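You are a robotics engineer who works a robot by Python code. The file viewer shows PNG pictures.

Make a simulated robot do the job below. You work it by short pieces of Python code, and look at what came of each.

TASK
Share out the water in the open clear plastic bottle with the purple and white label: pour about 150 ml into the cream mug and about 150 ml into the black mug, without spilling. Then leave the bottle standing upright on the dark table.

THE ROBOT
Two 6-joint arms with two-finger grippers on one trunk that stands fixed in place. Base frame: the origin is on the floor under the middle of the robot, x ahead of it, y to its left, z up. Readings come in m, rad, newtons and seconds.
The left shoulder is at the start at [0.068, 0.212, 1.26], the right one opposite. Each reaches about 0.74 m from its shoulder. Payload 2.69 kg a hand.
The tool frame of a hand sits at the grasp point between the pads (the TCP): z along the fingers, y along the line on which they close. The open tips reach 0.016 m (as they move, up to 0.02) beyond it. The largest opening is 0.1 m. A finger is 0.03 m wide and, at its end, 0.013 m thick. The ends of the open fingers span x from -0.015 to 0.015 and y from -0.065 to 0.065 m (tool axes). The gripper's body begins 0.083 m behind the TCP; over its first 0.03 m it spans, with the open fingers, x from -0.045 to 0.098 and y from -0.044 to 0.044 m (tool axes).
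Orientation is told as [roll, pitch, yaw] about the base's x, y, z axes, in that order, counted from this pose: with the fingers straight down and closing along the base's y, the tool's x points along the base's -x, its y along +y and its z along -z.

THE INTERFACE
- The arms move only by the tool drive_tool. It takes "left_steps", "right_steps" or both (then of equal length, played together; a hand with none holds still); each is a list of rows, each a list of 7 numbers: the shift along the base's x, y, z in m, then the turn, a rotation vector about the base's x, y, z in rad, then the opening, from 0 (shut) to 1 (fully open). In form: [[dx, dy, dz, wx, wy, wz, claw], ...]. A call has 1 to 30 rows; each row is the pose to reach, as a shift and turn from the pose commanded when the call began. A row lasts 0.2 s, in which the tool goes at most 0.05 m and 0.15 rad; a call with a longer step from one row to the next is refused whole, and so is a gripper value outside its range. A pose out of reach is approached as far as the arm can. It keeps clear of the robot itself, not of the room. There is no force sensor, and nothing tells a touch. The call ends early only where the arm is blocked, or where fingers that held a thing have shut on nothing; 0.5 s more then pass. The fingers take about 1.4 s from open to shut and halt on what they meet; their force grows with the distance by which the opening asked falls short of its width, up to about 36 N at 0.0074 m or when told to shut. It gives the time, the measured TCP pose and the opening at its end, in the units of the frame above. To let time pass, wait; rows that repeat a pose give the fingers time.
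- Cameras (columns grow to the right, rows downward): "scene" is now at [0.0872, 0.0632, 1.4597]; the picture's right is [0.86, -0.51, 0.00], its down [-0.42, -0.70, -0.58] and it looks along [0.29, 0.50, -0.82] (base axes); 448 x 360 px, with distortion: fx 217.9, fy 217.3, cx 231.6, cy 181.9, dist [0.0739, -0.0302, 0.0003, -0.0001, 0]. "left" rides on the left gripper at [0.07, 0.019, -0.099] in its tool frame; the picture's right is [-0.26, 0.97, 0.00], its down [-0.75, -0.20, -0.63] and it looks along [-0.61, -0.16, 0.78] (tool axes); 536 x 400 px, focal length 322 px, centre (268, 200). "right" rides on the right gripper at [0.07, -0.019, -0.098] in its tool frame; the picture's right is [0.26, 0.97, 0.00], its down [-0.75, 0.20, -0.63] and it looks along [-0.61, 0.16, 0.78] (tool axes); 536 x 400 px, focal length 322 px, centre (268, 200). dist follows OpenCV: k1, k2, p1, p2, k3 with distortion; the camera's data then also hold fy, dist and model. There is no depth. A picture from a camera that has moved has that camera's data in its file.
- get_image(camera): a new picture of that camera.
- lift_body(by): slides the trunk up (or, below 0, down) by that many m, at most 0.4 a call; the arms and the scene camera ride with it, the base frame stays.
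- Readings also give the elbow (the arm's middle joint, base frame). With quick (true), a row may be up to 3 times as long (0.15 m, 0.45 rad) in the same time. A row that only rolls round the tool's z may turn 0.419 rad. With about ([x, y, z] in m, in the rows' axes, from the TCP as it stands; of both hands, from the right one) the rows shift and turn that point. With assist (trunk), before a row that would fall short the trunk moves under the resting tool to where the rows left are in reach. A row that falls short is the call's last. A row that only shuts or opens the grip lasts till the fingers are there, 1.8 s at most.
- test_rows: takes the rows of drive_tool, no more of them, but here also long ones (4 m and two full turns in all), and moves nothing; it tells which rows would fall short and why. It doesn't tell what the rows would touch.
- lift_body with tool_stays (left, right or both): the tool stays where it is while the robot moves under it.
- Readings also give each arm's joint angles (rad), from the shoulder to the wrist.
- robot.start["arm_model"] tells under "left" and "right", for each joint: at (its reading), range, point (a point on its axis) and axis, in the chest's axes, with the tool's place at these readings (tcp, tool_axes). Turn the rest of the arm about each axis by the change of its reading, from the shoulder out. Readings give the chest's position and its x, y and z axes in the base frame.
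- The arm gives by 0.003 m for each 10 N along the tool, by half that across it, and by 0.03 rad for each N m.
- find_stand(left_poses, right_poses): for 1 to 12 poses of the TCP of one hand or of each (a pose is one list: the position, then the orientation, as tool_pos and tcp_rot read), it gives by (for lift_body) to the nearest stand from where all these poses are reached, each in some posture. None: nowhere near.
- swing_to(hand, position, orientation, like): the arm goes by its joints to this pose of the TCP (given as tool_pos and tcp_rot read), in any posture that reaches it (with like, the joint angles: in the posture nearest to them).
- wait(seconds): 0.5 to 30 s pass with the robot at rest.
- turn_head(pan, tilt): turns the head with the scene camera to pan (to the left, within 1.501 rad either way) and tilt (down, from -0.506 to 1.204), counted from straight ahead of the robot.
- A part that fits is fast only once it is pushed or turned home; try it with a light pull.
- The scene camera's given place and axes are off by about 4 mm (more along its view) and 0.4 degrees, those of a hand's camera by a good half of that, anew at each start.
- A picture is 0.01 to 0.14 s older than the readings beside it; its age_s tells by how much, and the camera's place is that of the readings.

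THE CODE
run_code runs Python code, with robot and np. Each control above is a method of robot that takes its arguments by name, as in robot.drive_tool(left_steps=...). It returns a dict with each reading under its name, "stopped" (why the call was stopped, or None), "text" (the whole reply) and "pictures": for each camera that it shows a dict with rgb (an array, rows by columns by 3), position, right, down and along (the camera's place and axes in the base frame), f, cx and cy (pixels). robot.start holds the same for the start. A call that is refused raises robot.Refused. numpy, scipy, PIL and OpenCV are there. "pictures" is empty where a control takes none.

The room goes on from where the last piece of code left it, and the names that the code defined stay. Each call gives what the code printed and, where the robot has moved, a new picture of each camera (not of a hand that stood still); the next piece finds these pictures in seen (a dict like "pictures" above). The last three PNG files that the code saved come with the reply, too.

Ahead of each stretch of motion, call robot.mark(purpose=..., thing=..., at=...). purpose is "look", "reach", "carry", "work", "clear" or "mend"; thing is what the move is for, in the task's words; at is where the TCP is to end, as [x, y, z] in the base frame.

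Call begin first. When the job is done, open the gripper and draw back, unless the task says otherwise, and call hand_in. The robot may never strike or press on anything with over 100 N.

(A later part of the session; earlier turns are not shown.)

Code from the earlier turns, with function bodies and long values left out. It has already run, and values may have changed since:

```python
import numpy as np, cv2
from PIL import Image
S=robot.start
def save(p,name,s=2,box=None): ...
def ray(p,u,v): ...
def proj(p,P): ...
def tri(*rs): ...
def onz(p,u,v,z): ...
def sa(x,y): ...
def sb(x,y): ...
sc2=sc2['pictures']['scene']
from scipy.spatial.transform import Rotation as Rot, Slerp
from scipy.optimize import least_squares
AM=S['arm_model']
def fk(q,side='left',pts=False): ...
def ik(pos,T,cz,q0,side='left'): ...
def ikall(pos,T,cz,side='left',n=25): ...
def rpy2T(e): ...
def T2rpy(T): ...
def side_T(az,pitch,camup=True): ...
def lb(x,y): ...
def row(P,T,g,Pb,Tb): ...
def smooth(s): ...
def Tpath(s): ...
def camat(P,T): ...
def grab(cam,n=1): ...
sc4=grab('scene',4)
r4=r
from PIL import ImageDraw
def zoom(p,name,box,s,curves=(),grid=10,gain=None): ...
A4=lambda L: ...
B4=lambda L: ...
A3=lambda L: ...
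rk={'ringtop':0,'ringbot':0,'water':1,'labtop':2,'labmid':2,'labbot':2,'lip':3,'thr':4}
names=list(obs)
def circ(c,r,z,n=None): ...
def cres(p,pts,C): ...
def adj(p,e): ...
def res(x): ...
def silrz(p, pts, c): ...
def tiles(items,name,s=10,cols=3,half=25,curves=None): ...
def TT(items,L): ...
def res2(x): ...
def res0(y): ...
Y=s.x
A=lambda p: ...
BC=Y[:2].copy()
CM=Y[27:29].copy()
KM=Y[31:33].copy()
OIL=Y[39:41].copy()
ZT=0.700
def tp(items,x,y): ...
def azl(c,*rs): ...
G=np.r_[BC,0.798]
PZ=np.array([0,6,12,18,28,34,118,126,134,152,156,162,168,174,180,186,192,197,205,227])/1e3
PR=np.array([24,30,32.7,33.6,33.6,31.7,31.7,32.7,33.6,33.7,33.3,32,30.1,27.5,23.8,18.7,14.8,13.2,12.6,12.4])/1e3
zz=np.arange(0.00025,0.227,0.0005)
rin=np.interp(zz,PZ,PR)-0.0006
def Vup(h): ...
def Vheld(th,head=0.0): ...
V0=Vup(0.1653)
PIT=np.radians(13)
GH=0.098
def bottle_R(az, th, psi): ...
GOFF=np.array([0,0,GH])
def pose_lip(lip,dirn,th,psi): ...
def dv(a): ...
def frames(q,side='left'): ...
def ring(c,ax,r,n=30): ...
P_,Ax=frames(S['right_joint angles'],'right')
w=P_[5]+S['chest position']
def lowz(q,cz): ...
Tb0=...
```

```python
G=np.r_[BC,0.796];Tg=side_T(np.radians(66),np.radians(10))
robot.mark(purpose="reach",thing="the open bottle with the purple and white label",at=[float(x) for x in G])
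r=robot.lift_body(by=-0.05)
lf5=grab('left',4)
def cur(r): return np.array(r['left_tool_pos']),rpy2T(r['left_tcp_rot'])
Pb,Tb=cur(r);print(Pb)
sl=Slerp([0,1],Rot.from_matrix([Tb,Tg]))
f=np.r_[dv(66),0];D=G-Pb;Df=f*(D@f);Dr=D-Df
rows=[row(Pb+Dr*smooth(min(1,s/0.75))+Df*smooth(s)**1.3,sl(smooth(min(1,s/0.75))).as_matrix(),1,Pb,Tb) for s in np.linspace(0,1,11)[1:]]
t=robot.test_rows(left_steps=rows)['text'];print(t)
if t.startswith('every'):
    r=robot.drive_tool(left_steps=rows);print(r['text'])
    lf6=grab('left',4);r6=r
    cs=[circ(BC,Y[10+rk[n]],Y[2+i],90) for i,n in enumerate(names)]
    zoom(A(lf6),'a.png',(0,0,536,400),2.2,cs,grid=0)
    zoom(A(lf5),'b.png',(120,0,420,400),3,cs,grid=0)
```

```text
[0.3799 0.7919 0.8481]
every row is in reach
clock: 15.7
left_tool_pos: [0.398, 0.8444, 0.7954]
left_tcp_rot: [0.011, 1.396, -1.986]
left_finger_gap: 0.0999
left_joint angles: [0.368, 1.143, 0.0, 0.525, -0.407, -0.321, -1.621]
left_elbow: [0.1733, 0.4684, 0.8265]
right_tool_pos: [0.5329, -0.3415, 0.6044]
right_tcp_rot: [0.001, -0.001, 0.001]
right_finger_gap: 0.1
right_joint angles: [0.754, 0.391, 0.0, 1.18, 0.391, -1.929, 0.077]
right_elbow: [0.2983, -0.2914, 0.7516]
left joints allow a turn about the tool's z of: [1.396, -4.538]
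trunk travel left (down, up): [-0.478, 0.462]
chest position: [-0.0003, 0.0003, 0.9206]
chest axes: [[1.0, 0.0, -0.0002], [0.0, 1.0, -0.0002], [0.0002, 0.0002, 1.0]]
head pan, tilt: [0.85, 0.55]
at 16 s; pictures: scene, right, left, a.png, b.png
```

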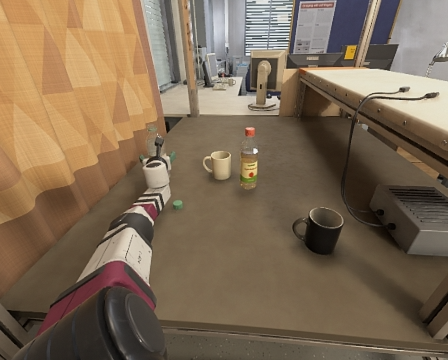

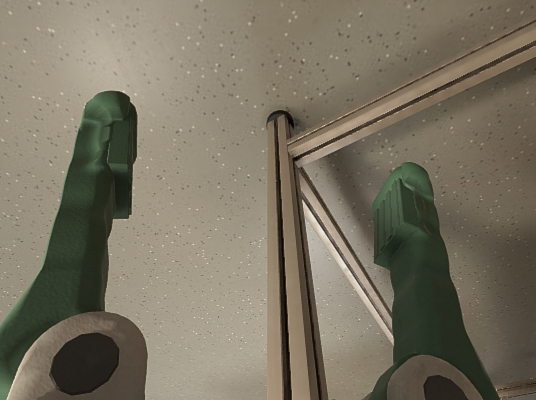

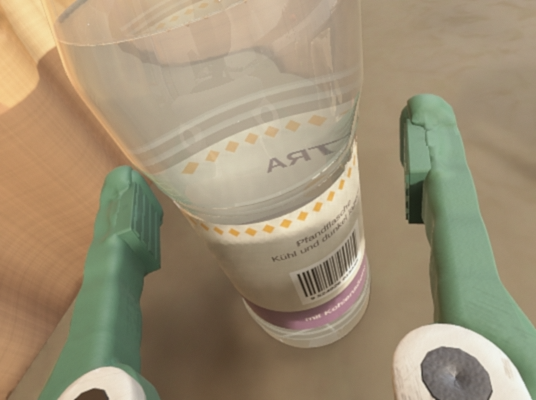

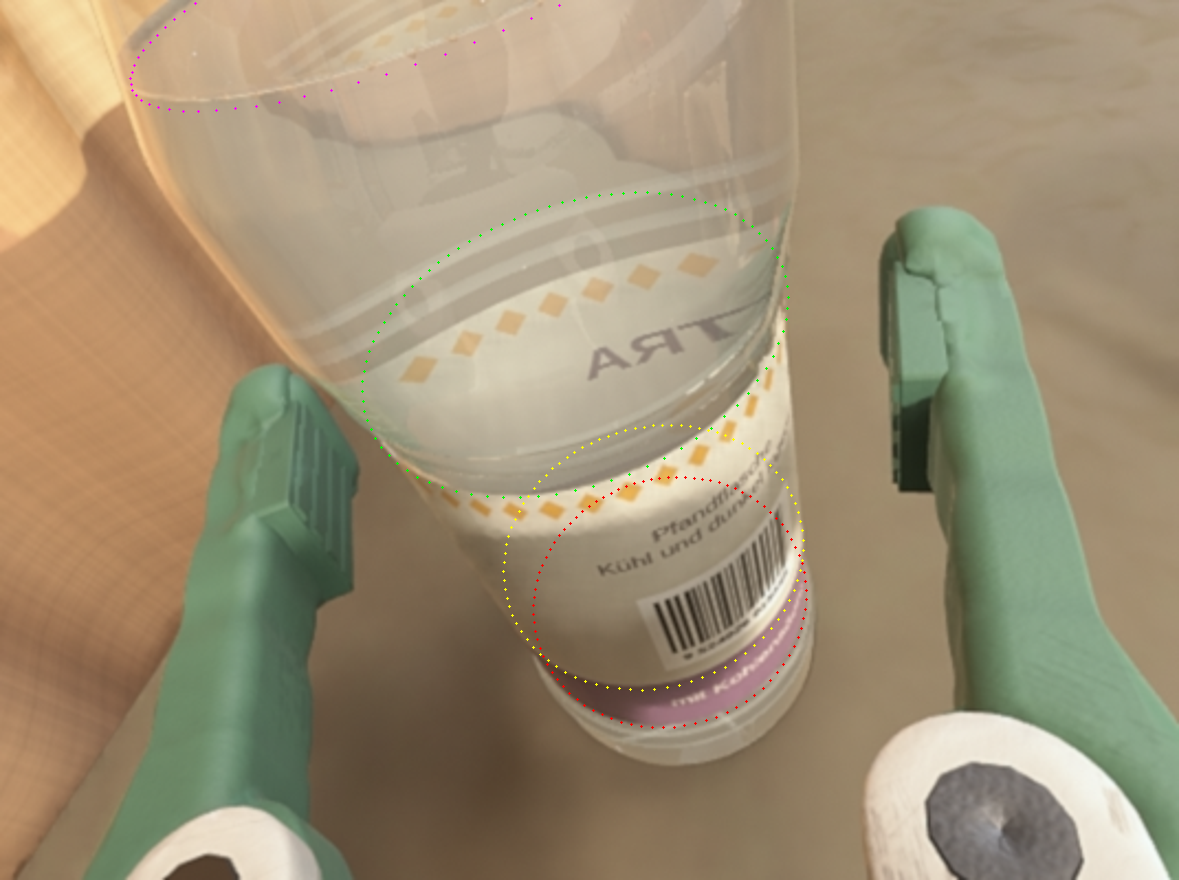

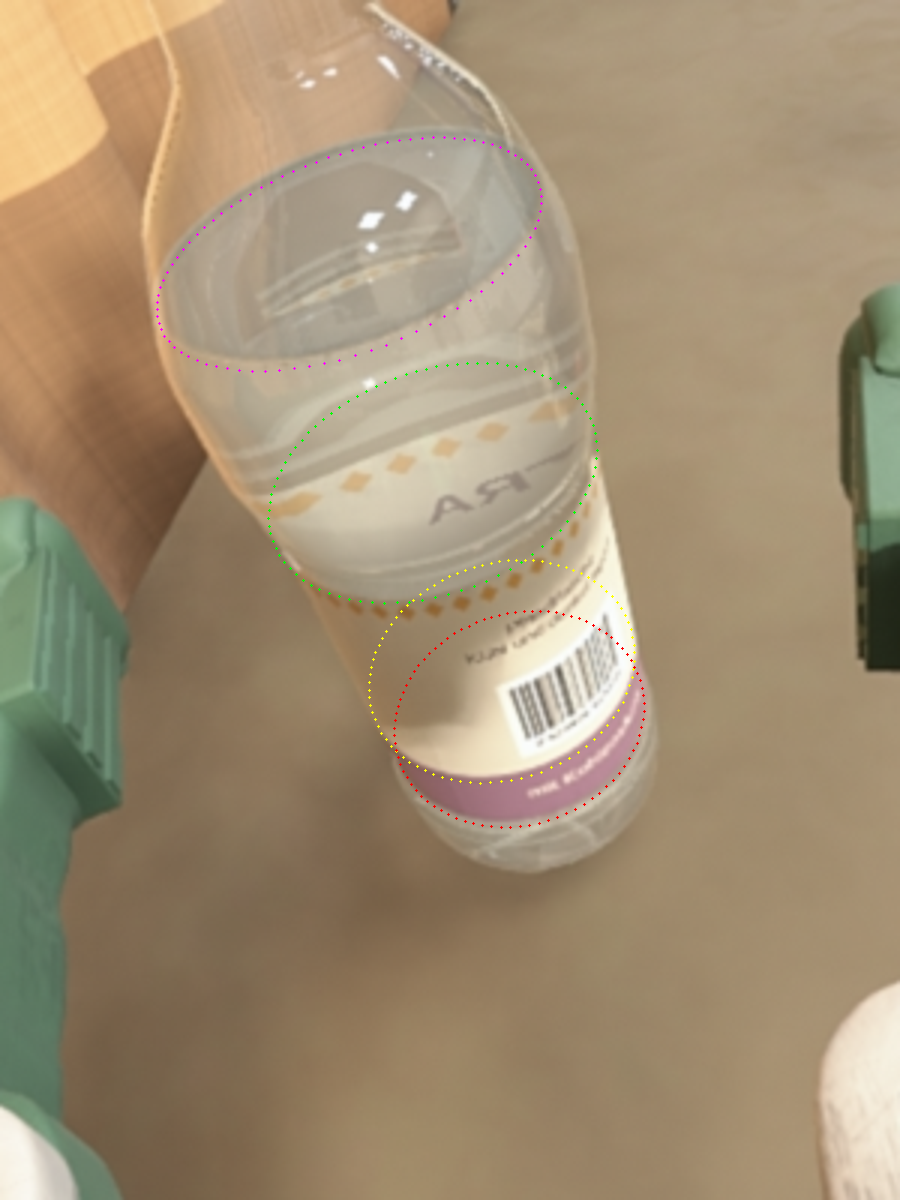

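```python
GR=0.59
r=robot.drive_tool(left_steps=[[0,0,0,0,0,0,GR]]);print(r['text'])
lf7=grab('left',4);r7=r
zoom(A(lf7),'a.png',(0,0,536,400),2.2,cs,grid=0)
```

```text
clock: 17.1
left_tool_pos: [0.3968, 0.8448, 0.796]
left_tcp_rot: [0.007, 1.397, -1.99]
left_finger_gap: 0.0602
left_joint angles: [0.367, 1.145, 0.0, 0.532, -0.4, -0.326, -1.628]
left_elbow: [0.1701, 0.4686, 0.8232]
right_tool_pos: [0.5329, -0.3416, 0.6044]
right_tcp_rot: [-0.001, -0.001, 0.001]
right_finger_gap: 0.1
right_joint angles: [0.754, 0.391, 0.0, 1.18, 0.391, -1.929, 0.077]
right_elbow: [0.2983, -0.2914, 0.7516]
left joints allow a turn about the tool's z of: [1.396, -4.538]
trunk travel left (down, up): [-0.478, 0.462]
chest position: [-0.0003, 0.0003, 0.9206]
chest axes: [[1.0, -0.0002, -0.0002], [0.0002, 1.0, -0.0002], [0.0002, 0.0002, 1.0]]
head pan, tilt: [0.85, 0.55]
at 17 s; pictures: scene, left, a.png
```

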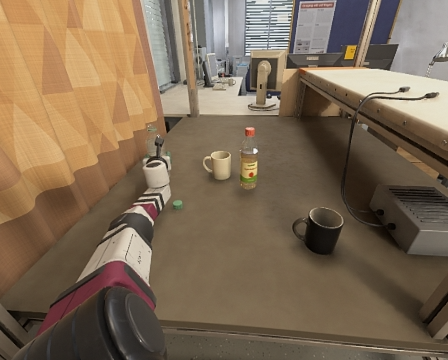

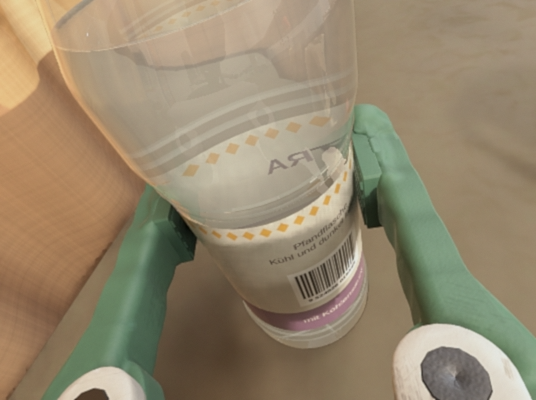

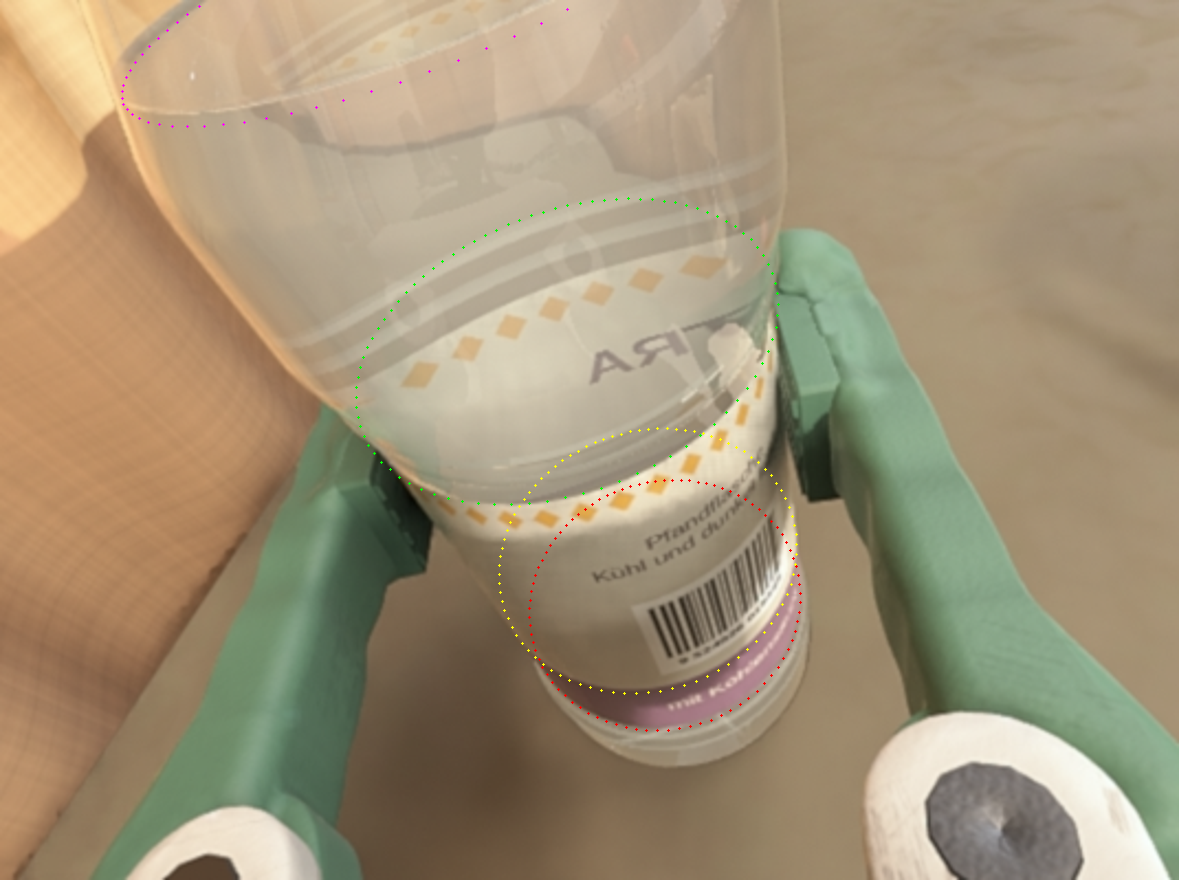

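```python
GR=0.556
r=robot.drive_tool(left_steps=[[0,0,0,0,0,0,GR]]);print(r['left_finger_gap'],r['left_tool_pos'],r['left_tcp_rot'])
lf7=grab('left',4);r7=r
robot.mark(purpose="carry",thing="the open bottle, to the cream mug",at=[0.475,0.74,0.81])
r=robot.lift_body(by=0.08);print(r['text'])
lf8=grab('left',4);r8=r;sc8=grab('scene',4)
zoom(A(lf7),'a.png',(0,0,536,400),2.2,cs,grid=0)
zoom(A(lf8),'b.png',(0,0,536,400),2.2,grid=0)
```

```text
0.058 [0.3969, 0.8451, 0.7959] [0.005, 1.396, -1.994]
clock: 19.2
left_tool_pos: [0.398, 0.8466, 0.8728]
left_tcp_rot: [0.005, 1.394, -1.994]
left_finger_gap: 0.058
left_joint angles: [0.368, 1.143, 0.0, 0.525, -0.408, -0.319, -1.621]
left_elbow: [0.1686, 0.4676, 0.9003]
right_tool_pos: [0.5326, -0.3401, 0.6841]
right_tcp_rot: [-0.001, 0.001, 0.001]
right_finger_gap: 0.1
right_joint angles: [0.752, 0.391, 0.0, 1.183, 0.393, -1.93, 0.077]
right_elbow: [0.2983, -0.2934, 0.8291]
trunk travel left (down, up): [-0.558, 0.382]
chest position: [0.002, 0.0018, 0.9997]
chest axes: [[1.0, 0.0, -0.0012], [0.0, 1.0, -0.0018], [0.0012, 0.0018, 1.0]]
head pan, tilt: [0.85, 0.55]
at 19 s; pictures: scene, right, left, a.png, b.png
```

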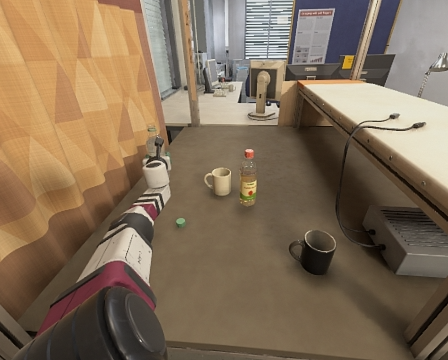

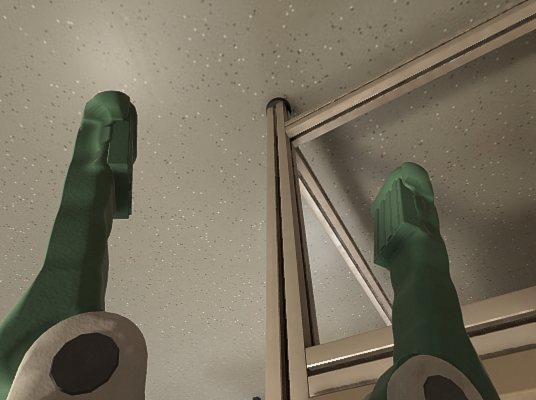

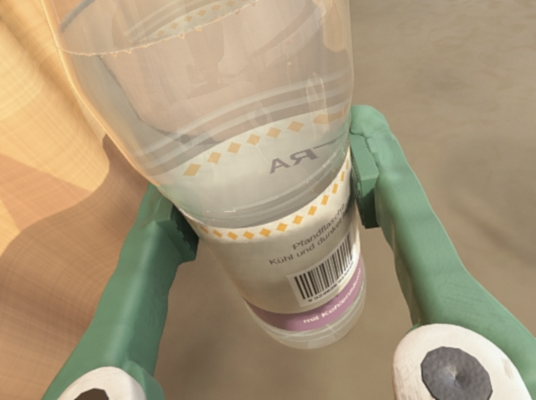

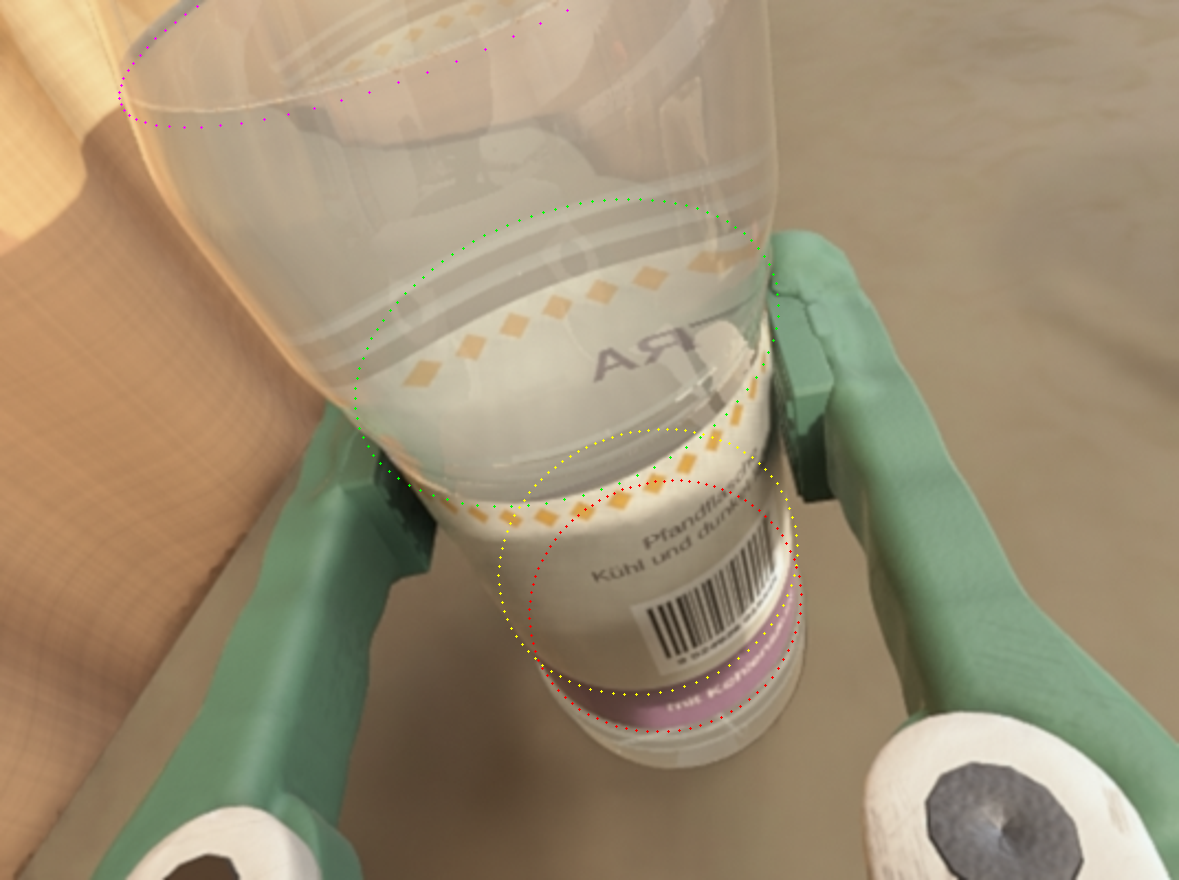

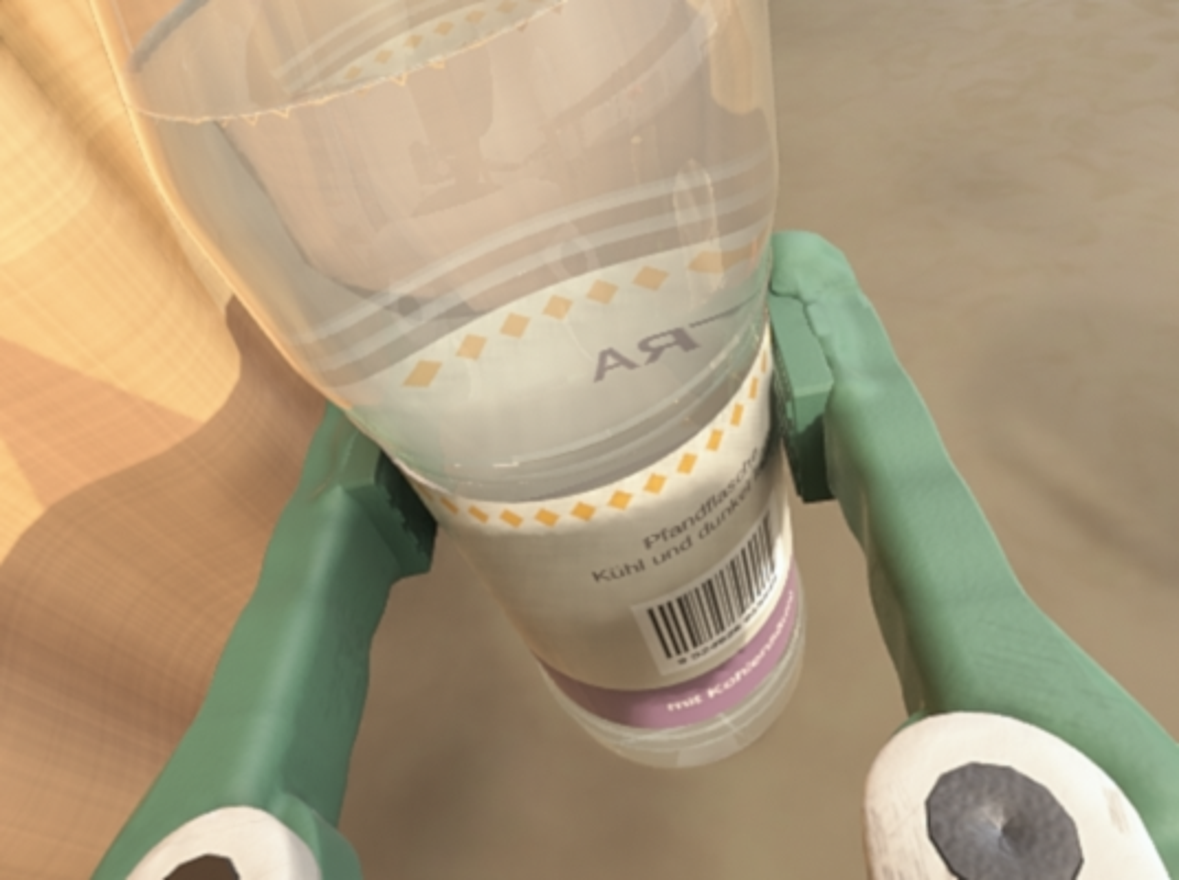

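```python
P7,T7=cur(r7)
AZ7=np.degrees(np.arctan2(T7[1,2],T7[0,2]));Rb7=Rot.from_euler('z',AZ7,degrees=True).as_matrix()
Tb0=Rb7.T@T7;GOFF=Rb7.T@(P7-np.r_[BC,ZT]);print(AZ7,GOFF,Tb0)
def bottle_of(P,T):
    R=T@Tb0.T;return P-R@GOFF,R
def tilt_of(T): return np.degrees(np.arccos((T@Tb0.T)[2,2]))
def lip_of(P,T):
    o,R=bottle_of(P,T);C=circ((0,0),0.012,0.227,90)@R.T+o;return C[np.argmin(C[:,2])]
BS=np.concatenate([circ((0,0),np.interp(z,PZ,PR),z,24) for z in np.arange(0,0.228,0.006)]+[circ((0,0),0.0175,0.206,24)])
def box(x,y,z,n=5): return np.array(np.meshgrid(np.linspace(*x,n),np.linspace(*y,n),np.linspace(*z,n))).reshape(3,-1).T
HS=np.concatenate([box((-0.015,0.015),(-0.05,0.05),(-0.083,0.02)),box((-0.045,0.098),(-0.044,0.044),(-0.125,-0.083)),box((-0.045,0.045),(-0.05,0.05),(-0.2,-0.113))])
def dcyl(Pts,c,r_,top):
    a=np.maximum(np.linalg.norm(Pts[:,:2]-c,axis=1)-r_,0);b=np.maximum(Pts[:,2]-top,0);return np.hypot(a,b).min()
def clear(P,T):
    o,R=bottle_of(P,T);Pts=np.r_[BS@R.T+o,HS@T.T+P]
    m=lambda c,top:min(dcyl(Pts,c,0.041,top),dcyl(Pts,c+0.055*dv(135),0.012,top-0.005),dcyl(Pts,c+0.07*dv(135),0.012,top-0.008))
    return np.array([Pts[:,2].min()-ZT,m(CM,0.793),m(KM,0.795),dcyl(Pts,OIL,0.035,0.93)])
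DC,PSC=-15,4
def pourC(th):
    return pose_lip(np.r_[CM-0.010*dv(DC),np.interp(th,[50,60,70,76,83,90],[0.892,0.862,0.836,0.824,0.816,0.816])],DC,th,PSC)[:2]
P8,T8=cur(r8);Pc8=P8+[0,0,0.003]   # commanded pose (the load sags the arm 3 mm)
Pe,Te=pourC(62)
path=[]
N=20
for s in np.linspace(0,1,N+1)[1:]:
    k=smooth(s);az=AZ7+(DC+90-PSC-AZ7)*k
    T=bottle_R(az,62*k,PSC)@Tb0
    P=P8+(Pe-P8)*[k,smooth(min(1,s/0.85)),k**1.3];path.append((P,T))
def report(path,q,cz,every=1):
    for i,(P,T) in enumerate(path):
        q,e=ik(P,T,cz,q)
        if i%every==0 or i==len(path)-1: print(round(tilt_of(T),1),P.round(3),q.round(2),round(e,4),np.round(lowz(q,cz),3),clear(P,T).round(3))
full=path+[pourC(t) for t in (66,70,74,78,82,85,87)]
report(full,np.array(r8['left_joint angles']),1.0)
print(robot.test_rows(left_steps=[row(P,T,GR,P8,T8) for P,T in full])['text'])
```

```text
65.46130390875237 [-0.0011  0.0003  0.0959] [[ 0.1739  0.0002  0.9848]
 [ 0.0009 -1.     -0.    ]
 [ 0.9848  0.0009 -0.1739]]
0.4 [0.399 0.846 0.873] [ 0.39  1.13  0.    0.48 -0.46 -0.3  -1.6 ] 0.0 [0.817 0.839] [0.077 0.128 0.376 0.228]
1.7 [0.4   0.843 0.872] [ 0.38  1.13  0.    0.53 -0.43 -0.34 -1.64] 0.0 [0.816 0.837] [0.076 0.127 0.372 0.224]
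3.8 [0.402 0.838 0.871] [ 0.36  1.12  0.    0.58 -0.4  -0.39 -1.7 ] 0.0 [0.815 0.834] [0.074 0.125 0.367 0.217]
6.4 [0.405 0.832 0.869] [ 0.35  1.12  0.    0.63 -0.38 -0.45 -1.76] 0.0 [0.814 0.83 ] [0.071 0.119 0.359 0.208]
9.7 [0.409 0.824 0.867] [ 0.34  1.1   0.    0.69 -0.37 -0.51 -1.82] 0.0 [0.812 0.826] [0.068 0.112 0.35  0.197]
13.4 [0.413 0.816 0.864] [ 0.33  1.09  0.    0.73 -0.38 -0.57 -1.89] 0.0 [0.809 0.821] [0.065 0.104 0.34  0.185]
17.5 [0.418 0.807 0.86 ] [ 0.34  1.06  0.    0.77 -0.39 -0.63 -1.96] 0.0 [0.806 0.817] [0.061 0.095 0.33  0.17 ]
21.8 [0.423 0.798 0.856] [ 0.34  1.04  0.    0.79 -0.42 -0.69 -2.03] 0.0 [0.802 0.811] [0.058 0.086 0.318 0.151]
26.4 [0.428 0.788 0.851] [ 0.36  1.01  0.    0.81 -0.45 -0.74 -2.11] 0.0 [0.797 0.806] [0.054 0.078 0.307 0.133]
31.0 [0.433 0.779 0.846] [ 0.38  0.98  0.    0.81 -0.49 -0.79 -2.18] 0.0 [0.791 0.801] [0.051 0.068 0.295 0.116]
35.6 [0.439 0.77  0.84 ] [ 0.4   0.95  0.    0.81 -0.53 -0.82 -2.24] 0.0 [0.785 0.796] [0.048 0.058 0.282 0.1  ]
40.2 [0.444 0.762 0.835] [ 0.42  0.92  0.    0.79 -0.58 -0.85 -2.3 ] 0.0 [0.779 0.792] [0.046 0.049 0.27  0.085]
44.5 [0.449 0.755 0.829] [ 0.45  0.89  0.    0.76 -0.63 -0.87 -2.36] 0.0 [0.773 0.789] [0.044 0.041 0.259 0.072]
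48.6 [0.454 0.749 0.824] [ 0.48  0.86  0.    0.73 -0.67 -0.89 -2.4 ] 0.0 [0.767 0.787] [0.042 0.036 0.249 0.061]
52.3 [0.458 0.744 0.819] [ 0.5   0.84  0.    0.68 -0.72 -0.89 -2.43] 0.0 [0.76  0.787] [0.041 0.033 0.241 0.052]
55.6 [0.461 0.741 0.815] [ 0.53  0.82  0.    0.63 -0.77 -0.89 -2.45] 0.0 [0.755 0.788] [0.039 0.032 0.236 0.044]
58.2 [0.465 0.74  0.811] [ 0.56  0.81  0.    0.56 -0.82 -0.88 -2.46] 0.0 [0.75 0.79] [0.038 0.03  0.233 0.039]
60.3 [0.467 0.74  0.809] [ 0.59  0.8   0.    0.5  -0.86 -0.86 -2.45] 0.0 [0.746 0.793] [0.038 0.025 0.233 0.036]
61.6 [0.468 0.74  0.807] [ 0.61  0.79  0.    0.45 -0.89 -0.85 -2.45] 0.0 [0.743 0.796] [0.038 0.022 0.232 0.034]
62.0 [0.469 0.74  0.806] [ 0.62  0.79  0.    0.44 -0.91 -0.84 -2.44] 0.0 [0.743 0.797] [0.037 0.021 0.232 0.033]
66.0 [0.466 0.741 0.804] [ 0.62  0.79  0.    0.42 -0.93 -0.85 -2.49] 0.0 [0.739 0.796] [0.04  0.018 0.232 0.035]
70.0 [0.463 0.741 0.803] [ 0.62  0.79  0.    0.41 -0.95 -0.85 -2.53] 0.0 [0.735 0.796] [0.043 0.014 0.233 0.037]
74.0 [0.461 0.742 0.804] [ 0.62  0.79  0.    0.4  -0.96 -0.86 -2.59] 0.0 [0.734 0.796] [0.049 0.013 0.233 0.039]
78.0 [0.46  0.742 0.807] [ 0.62  0.79  0.    0.4  -0.97 -0.87 -2.65] 0.0 [0.735 0.796] [0.053 0.012 0.234 0.04 ]
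82.0 [0.459 0.742 0.811] [ 0.62  0.79  0.    0.41 -0.98 -0.88 -2.72] 0.0 [0.737 0.797] [0.058 0.013 0.235 0.042]
85.0 [0.459 0.742 0.817] [ 0.62  0.8   0.    0.43 -0.97 -0.89 -2.79] 0.0 [0.741 0.797] [0.064 0.014 0.235 0.043]
87.0 [0.459 0.742 0.821] [ 0.62  0.8   0.    0.44 -0.96 -0.9  -2.83] 0.0 [0.745 0.798] [0.069 0.016 0.236 0.044]
every row is in reach
at 19 s; pictures: scene
```

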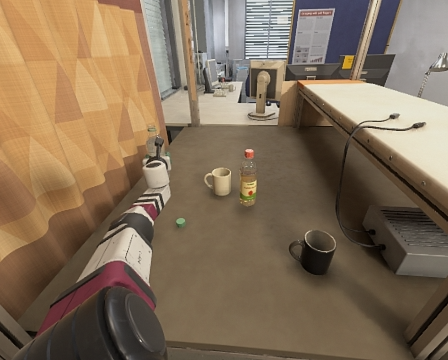

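```python
robot.mark(purpose="carry",thing="the open bottle, to the cream mug",at=[float(x) for x in Pe])
CUR=[P8,T8]
def go(path,g=None):
    r=robot.drive_tool(left_steps=[row(P,T,GR if g is None else g,*CUR) for P,T in path]);CUR[:]=path[-1]
    P,T=cur(r);print('t',r['clock'],'stop',r['stopped'],'err',(P-CUR[0]).round(4),'tilt',round(tilt_of(T),2),'cmd',round(tilt_of(CUR[1]),2),'lip',lip_of(P,T),'gap',r['left_finger_gap'],'cz',r['chest position'][2])
    return r
r=go(path);print(r['left_joint angles'])
lf9=grab('left',3);sc9=grab('scene',4);r9=r
def bring(r,hs=(0.227,0.2105,0.1175,0.0553),n=40):
    o,R=bottle_of(*cur(r));rr={0.227:0.0123,0.2105:0.0155}
    return [circ((0,0),rr.get(h,0.0316),h,n)@R.T+o for h in hs]
zoom(A(sc9),'a.png',(160,130,270,215),10,bring(r,n=16)+[circ(CM,0.038,0.7925,24)],grid=0)
zoom(A(lf9),'b.png',(0,0,536,400),2.2,bring(r,(0.1175,0.0553,0.0344),90),grid=0)
```

```text
t 24.2 stop None err [ 0.0001 -0.0014  0.0027] tilt 62.12 cmd 62.0 lip [0.5866 0.7075 0.8592] gap 0.0583 cz 0.9998
[0.59, 0.794, 0.0, 0.513, -0.866, -0.876, -2.489]
at 25 s; pictures: scene, left, a.png, b.png
```

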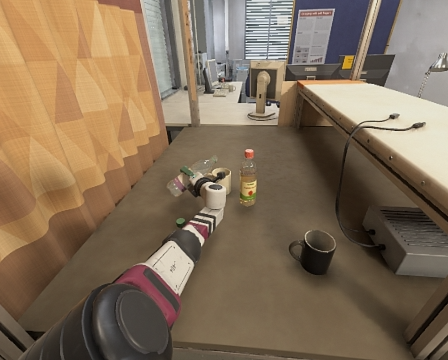

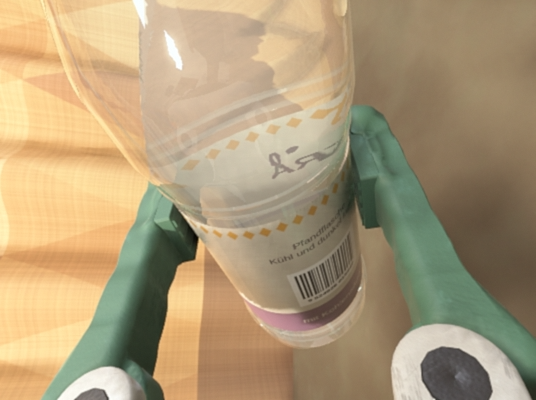

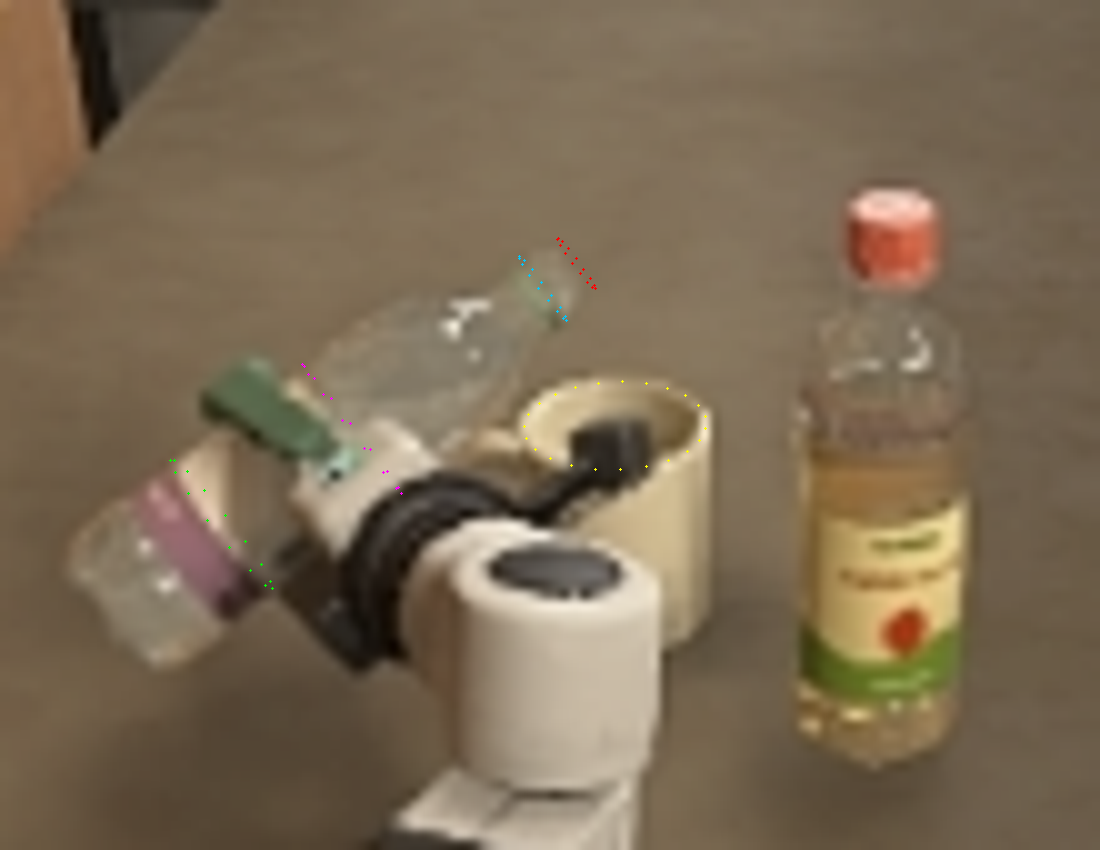

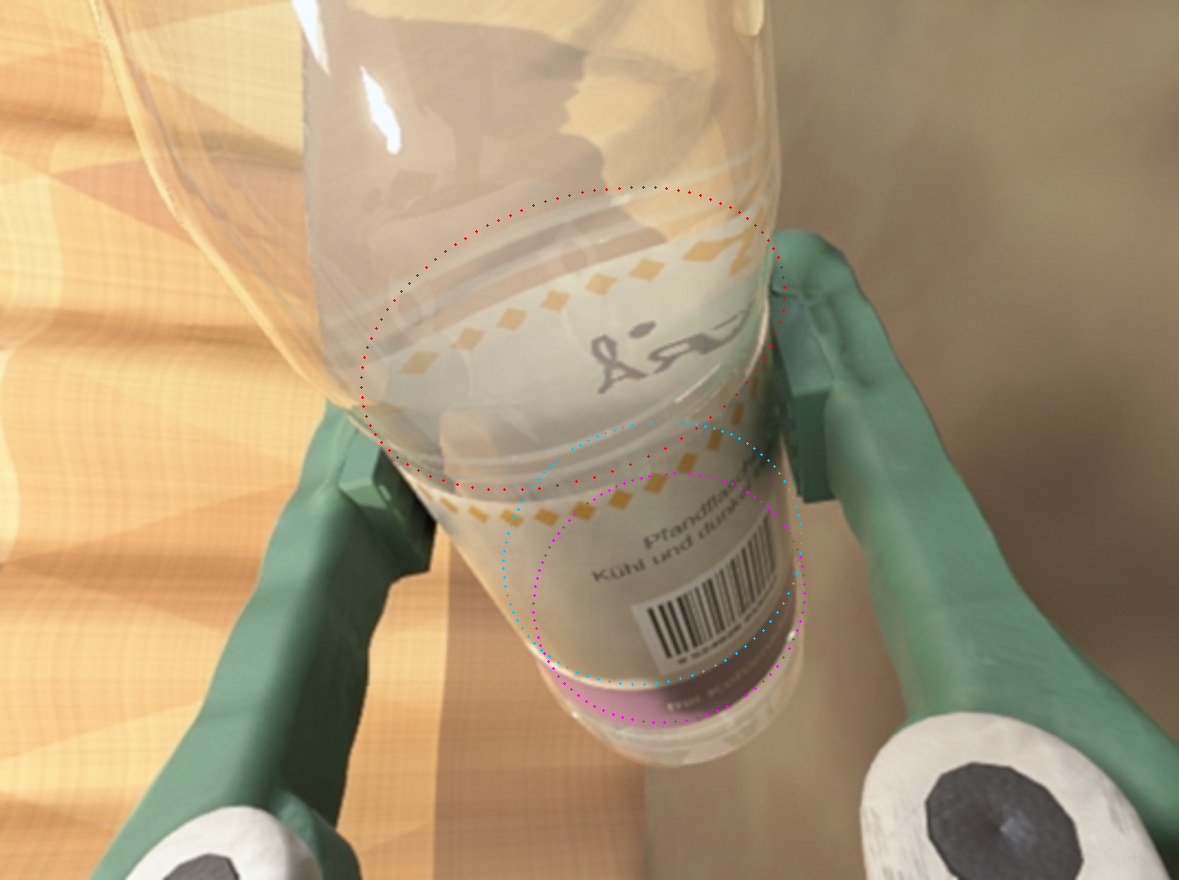

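```python
Z=lambda L:[(x/2.2,y/2.2) for x,y in L]
p7=A(lf7)
camB0=dict(position=Rb7.T@(p7['position']-np.r_[BC,ZT]),right=Rb7.T@p7['right'],down=Rb7.T@p7['down'],along=Rb7.T@p7['along'],f=322.4,cx=268.,cy=200.)
rings9={0.1175:Z([(410,478),(460,497),(520,503),(580,496),(640,477),(700,440),(745,392)]),0.0553:Z([(560,675),(600,688),(650,690),(700,672),(750,635),(785,585)]),0.0344:Z([(590,712),(640,727),(690,723),(740,700),(780,655)])}
sil9=Z([(120,85),(150,165),(200,235),(260,310),(320,385),(440,525),(490,600),(535,660),(777,100),(778,180),(772,250),(768,320),(795,570),(803,630)])
def ell(h,dx,dy,off=0.,n=361):
    g=np.exp(-0.5*((h-0.096)/0.045)**2);r_=np.interp(h,PZ,PR)+off;t=np.linspace(0,2*np.pi,n)
    return np.stack([(r_+dx*g)*np.cos(t),(r_-dy*g)*np.sin(t),np.full(n,h)],1)
def sdist(Pts,dx,dy,off=0.):
    h=Pts[:,2];g=np.exp(-0.5*((h-0.096)/0.045)**2);r_=np.interp(h,PZ,PR)+off
    return (np.hypot(Pts[:,0]/(r_+dx*g),Pts[:,1]/(r_-dy*g))-1)*r_
tt=np.arange(0.02,0.25,0.0002)
def res3(x):
    c_=adj(camB0,x[:6]);o=[]
    for h,pts in rings9.items(): o+=cres(c_,pts,ell(h,x[6],x[7],0.0001))
    for a in sil9:
        oo,d=ray(c_,*a);s_=sdist(oo+tt[:,None]*d,x[6],x[7]);i=np.argmin(s_);o.append(s_[i]/tt[i]*322)
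    return np.r_[o,x[:3]/0.001,x[3:6]/0.004,x[6]/0.001,(x[7]-0.002)/0.001]
s=least_squares(res3,np.r_[np.zeros(7),0.002],x_scale=0.001,diff_step=None);print(s.x,s.fun.round(1))
camB=adj(camB0,s.x[:6]);DX,DY=s.x[6:8];print(camB['position'])
gz=np.exp(-0.5*((zz-0.096)/0.045)**2);ra=rin+DX*gz;rb=rin-DY*gz
def Vplane(n,lev):
    w=np.maximum(np.hypot(ra*n[0],rb*n[1]),0.0003);x=np.clip((lev-zz*n[2])/w,-1,1)
    return float((ra*rb*(np.pi/2+np.arcsin(x)+x*np.sqrt(1-x*x))).sum()*0.0005*1e6)
from scipy.optimize import brentq
def upB(T): return (T@Tb0.T)[2]
def hit(a,far=False):
    oo,d=ray(camB,*a);Pts=oo+tt[:,None]*d;i=np.where(sdist(Pts,DX,DY,-0.0005)<0)[0];return Pts[i[-1] if far else i[0]]
def gauge(T,pts,far=False):
    n=upB(T);return np.array([Vplane(n,hit(a,far)@n) for a in pts]).round(0)
def wline(T,V):
    n=upB(T);lev=brentq(lambda l:Vplane(n,l)-V,-0.05,0.25)
    G_=np.stack([ell(h,DX,DY,-0.0005,181) for h in np.arange(0,0.227,0.001)]);f=G_@n-lev;out=[]
    for a,b,fa,fb in ((G_[:-1],G_[1:],f[:-1],f[1:]),(G_[:,:-1],G_[:,1:],f[:,:-1],f[:,1:])):
        m=fa*fb<0;w=(fa[m]/(fa[m]-fb[m]))[:,None];out.append(a[m]*(1-w)+b[m]*w)
    return np.concatenate(out)
def withB(p): q=dict(camB);q['rgb']=p['rgb'];return q
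print('upright',gauge(T7,Z([(200,111),(300,94),(400,62),(500,20)])),gauge(T8,Z([(200,121),(300,104),(400,73),(500,32)])))
print('62 deg',gauge(cur(r9)[1],Z([(303,50),(304,150),(310,250),(320,330)])))
zoom(withB(lf9),'a.png',(0,0,400,300),3,[wline(cur(r9)[1],v) for v in (510,)],grid=0)
zoom(withB(lf9),'b.png',(0,0,400,300),3,[(lambda W:W[(W[:,0]<0)&(W[:,2]>0.118)])(wline(pourC(82)[1],v)) for v in (440,400,360)],grid=0)
```

```text
[-0.0009  0.     -0.0012 -0.0031  0.008  -0.0069  0.0004  0.0015] [ 0.6 -0.7 -0.7  0.1  1.3  1.8  1.9  0.9 -0.1 -0.4 -2.  -1.8  0.9 -0.
 -0.2 -0.2  0.3  0.5  1.1  2.1 -1.6 -2.2 -1.9  0.3  2.1  0.2  0.2 -0.2
 -1.2 -0.4 -0.6 -0.8 -0.9  0.  -1.2 -0.8  2.  -1.7  0.4 -0.5]
[-0.0821 -0.0179  0.1836]
upright [508. 509. 509. 510.] [506. 507. 508. 508.]
62 deg [509. 509. 509. 508.]
at 25 s; pictures: a.png, b.png
```

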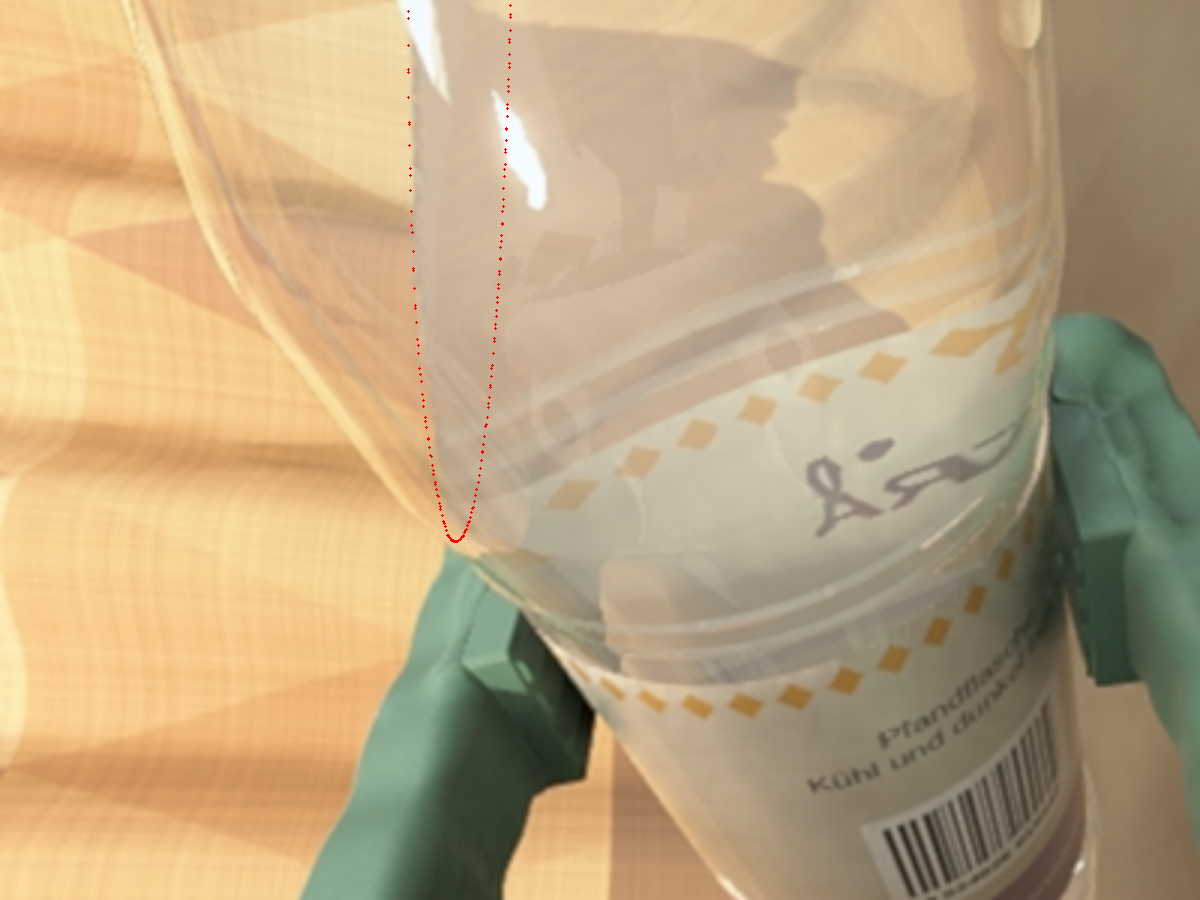

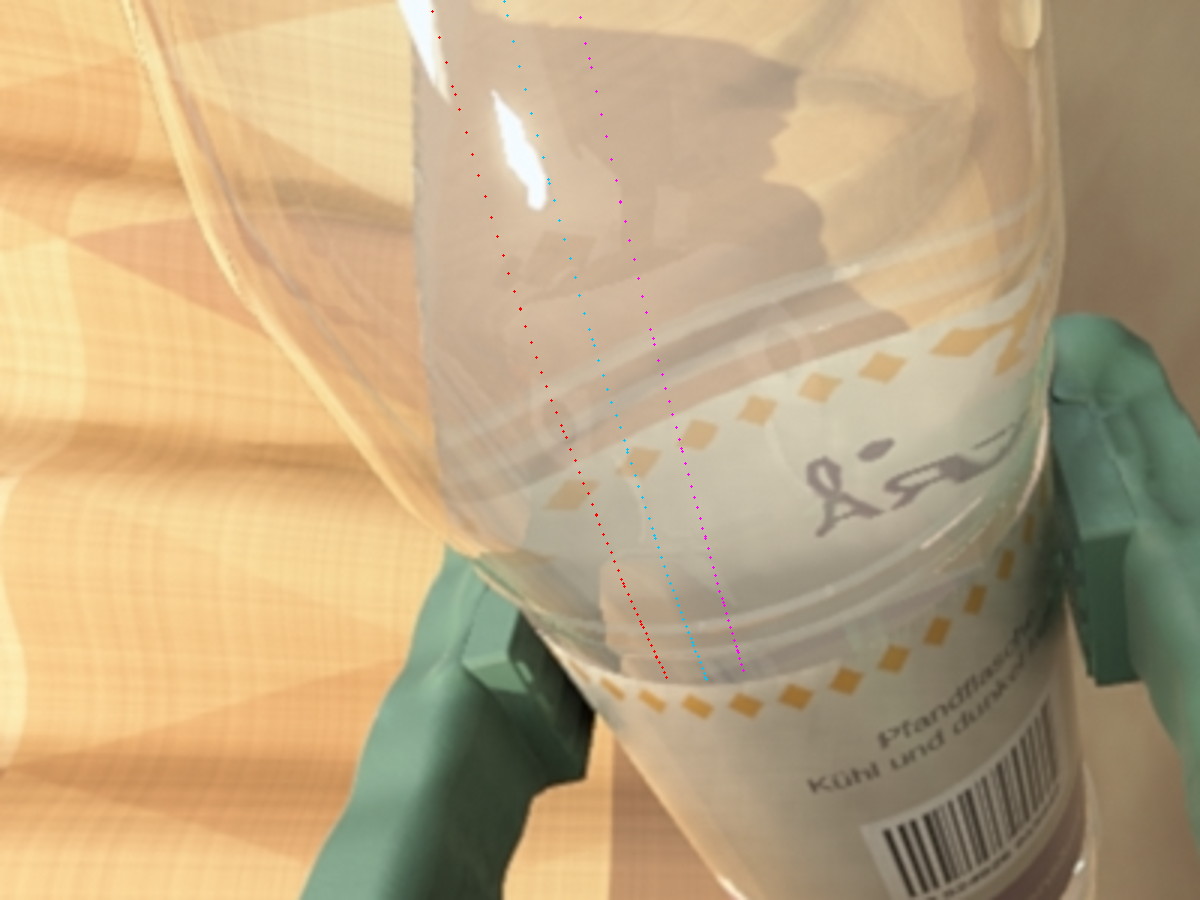

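```python
def strip(p,T,v0,v1):
    n=upB(T);Vs=np.arange(v0,v1,0.25);ls=np.linspace(-0.04,0.2,500);lv=np.interp(Vs,[Vplane(n,l) for l in ls],ls)
    rows=[]
    for h in np.linspace(0.168,0.119,150):
        E=ell(h,DX,DY,-0.0005,721)[200:521];f=E@n;o=np.argsort(f);U=proj(camB,E)
        rows.append(np.stack([np.interp(lv,f[o],U[o,0]),np.interp(lv,f[o],U[o,1])],1))
    M=np.array(rows,np.float32)-0.5
    a=cv2.remap(p['rgb'],M[...,0],M[...,1],cv2.INTER_CUBIC).astype(float)
    lo,hi=np.percentile(a,[1,99]);im=Image.fromarray(np.clip((a-lo)/(hi-lo)*255,0,255).astype(np.uint8));dr=ImageDraw.Draw(im)
    for v in range(v0,v1,10): dr.line([((v-v0)*4,0),((v-v0)*4,8)],fill=(0,0,255));dr.text(((v-v0)*4-8,9),str(v),fill=(0,0,255))
    return im
def strips(L,name,v0,v1):
    ims=[strip(p,T,v0,v1) for p,T in L];W=Image.new('RGB',(ims[0].width,155*len(ims)))
    for i,im in enumerate(ims): W.paste(im,(0,155*i))
    W.save(name)
strips([(lf9,cur(r9)[1])],'a.png',300,540)
robot.mark(purpose="work",thing="pour about 150 ml into the cream mug",at=[float(x) for x in pourC(82)[0]])
ths=[63,65,67.3,69.6,71.6,73.2,74.5,75.6,76.6,77.5,78.3,79,79.6,80.2,80.7,81.1,81.4,81.5]
r=go([pourC(t) for t in ths])
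log=[(r['clock'],r['pictures']['left'],cur(r)[1],r['pictures']['scene'])]
r=robot.wait(seconds=0.6);log.append((r['clock'],grab('left'),cur(r)[1],grab('scene')))
print([(l[0],tilt_of(l[2])) for l in log])
strips([(l[1],l[2]) for l in log],'a.png',300,540)
zoom(log[0][3],'b.png',(180,150,250,205),12,grid=0)
zoom(log[1][3],'c.png',(180,150,250,205),12,grid=0)
```

```text
t 28.3 stop None err [-0.0008 -0.0006  0.0034] tilt 81.49 cmd 81.5 lip [0.5855 0.7082 0.8211] gap 0.0583 cz 0.9998
Traceback (most recent call last):
  File "code34", line 21, in <module>
    log=[(r['clock'],r['pictures']['left'],cur(r)[1],r['pictures']['scene'])]
                     ~~~~~~~~~~~~~^^^^^^^^
KeyError: 'left'
at 28 s; pictures: scene, left, a.png
```

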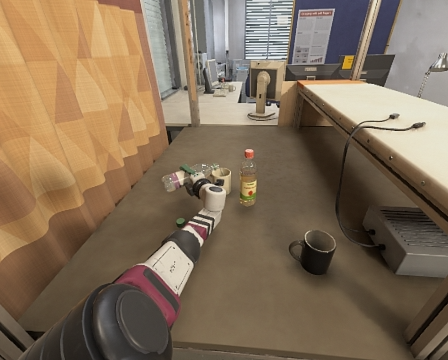

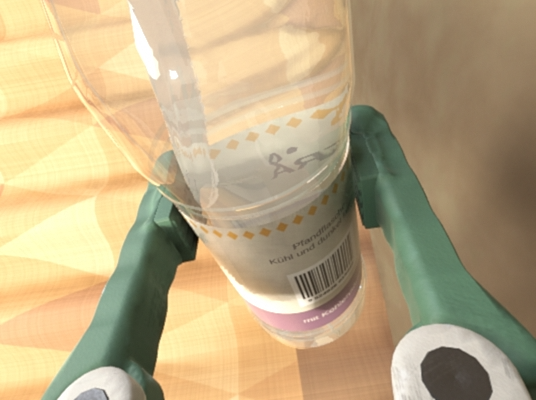

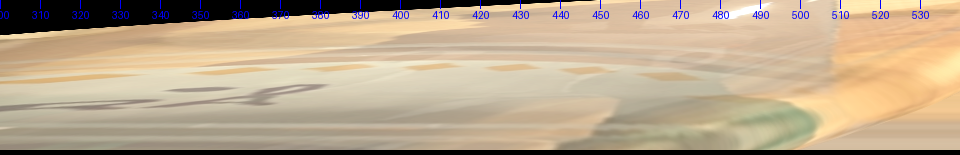

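```python
log=[(r['clock'],seen['left'],cur(r)[1],seen['scene'])]
r=robot.wait(seconds=1.0);log.append((r['clock'],grab('left'),cur(r)[1],grab('scene')))
print([(l[0],tilt_of(l[2])) for l in log])
strips([(l[1],l[2]) for l in log],'a.png',300,540)
zoom(log[0][3],'b.png',(180,150,250,205),12,grid=0)
zoom(log[1][3],'c.png',(180,150,250,205),12,grid=0)
```

```text
[(28.3, np.float64(81.49263628349819)), (32.1, np.float64(81.49263628349819))]
at 32 s; pictures: scene, a.png, b.png, c.png
```

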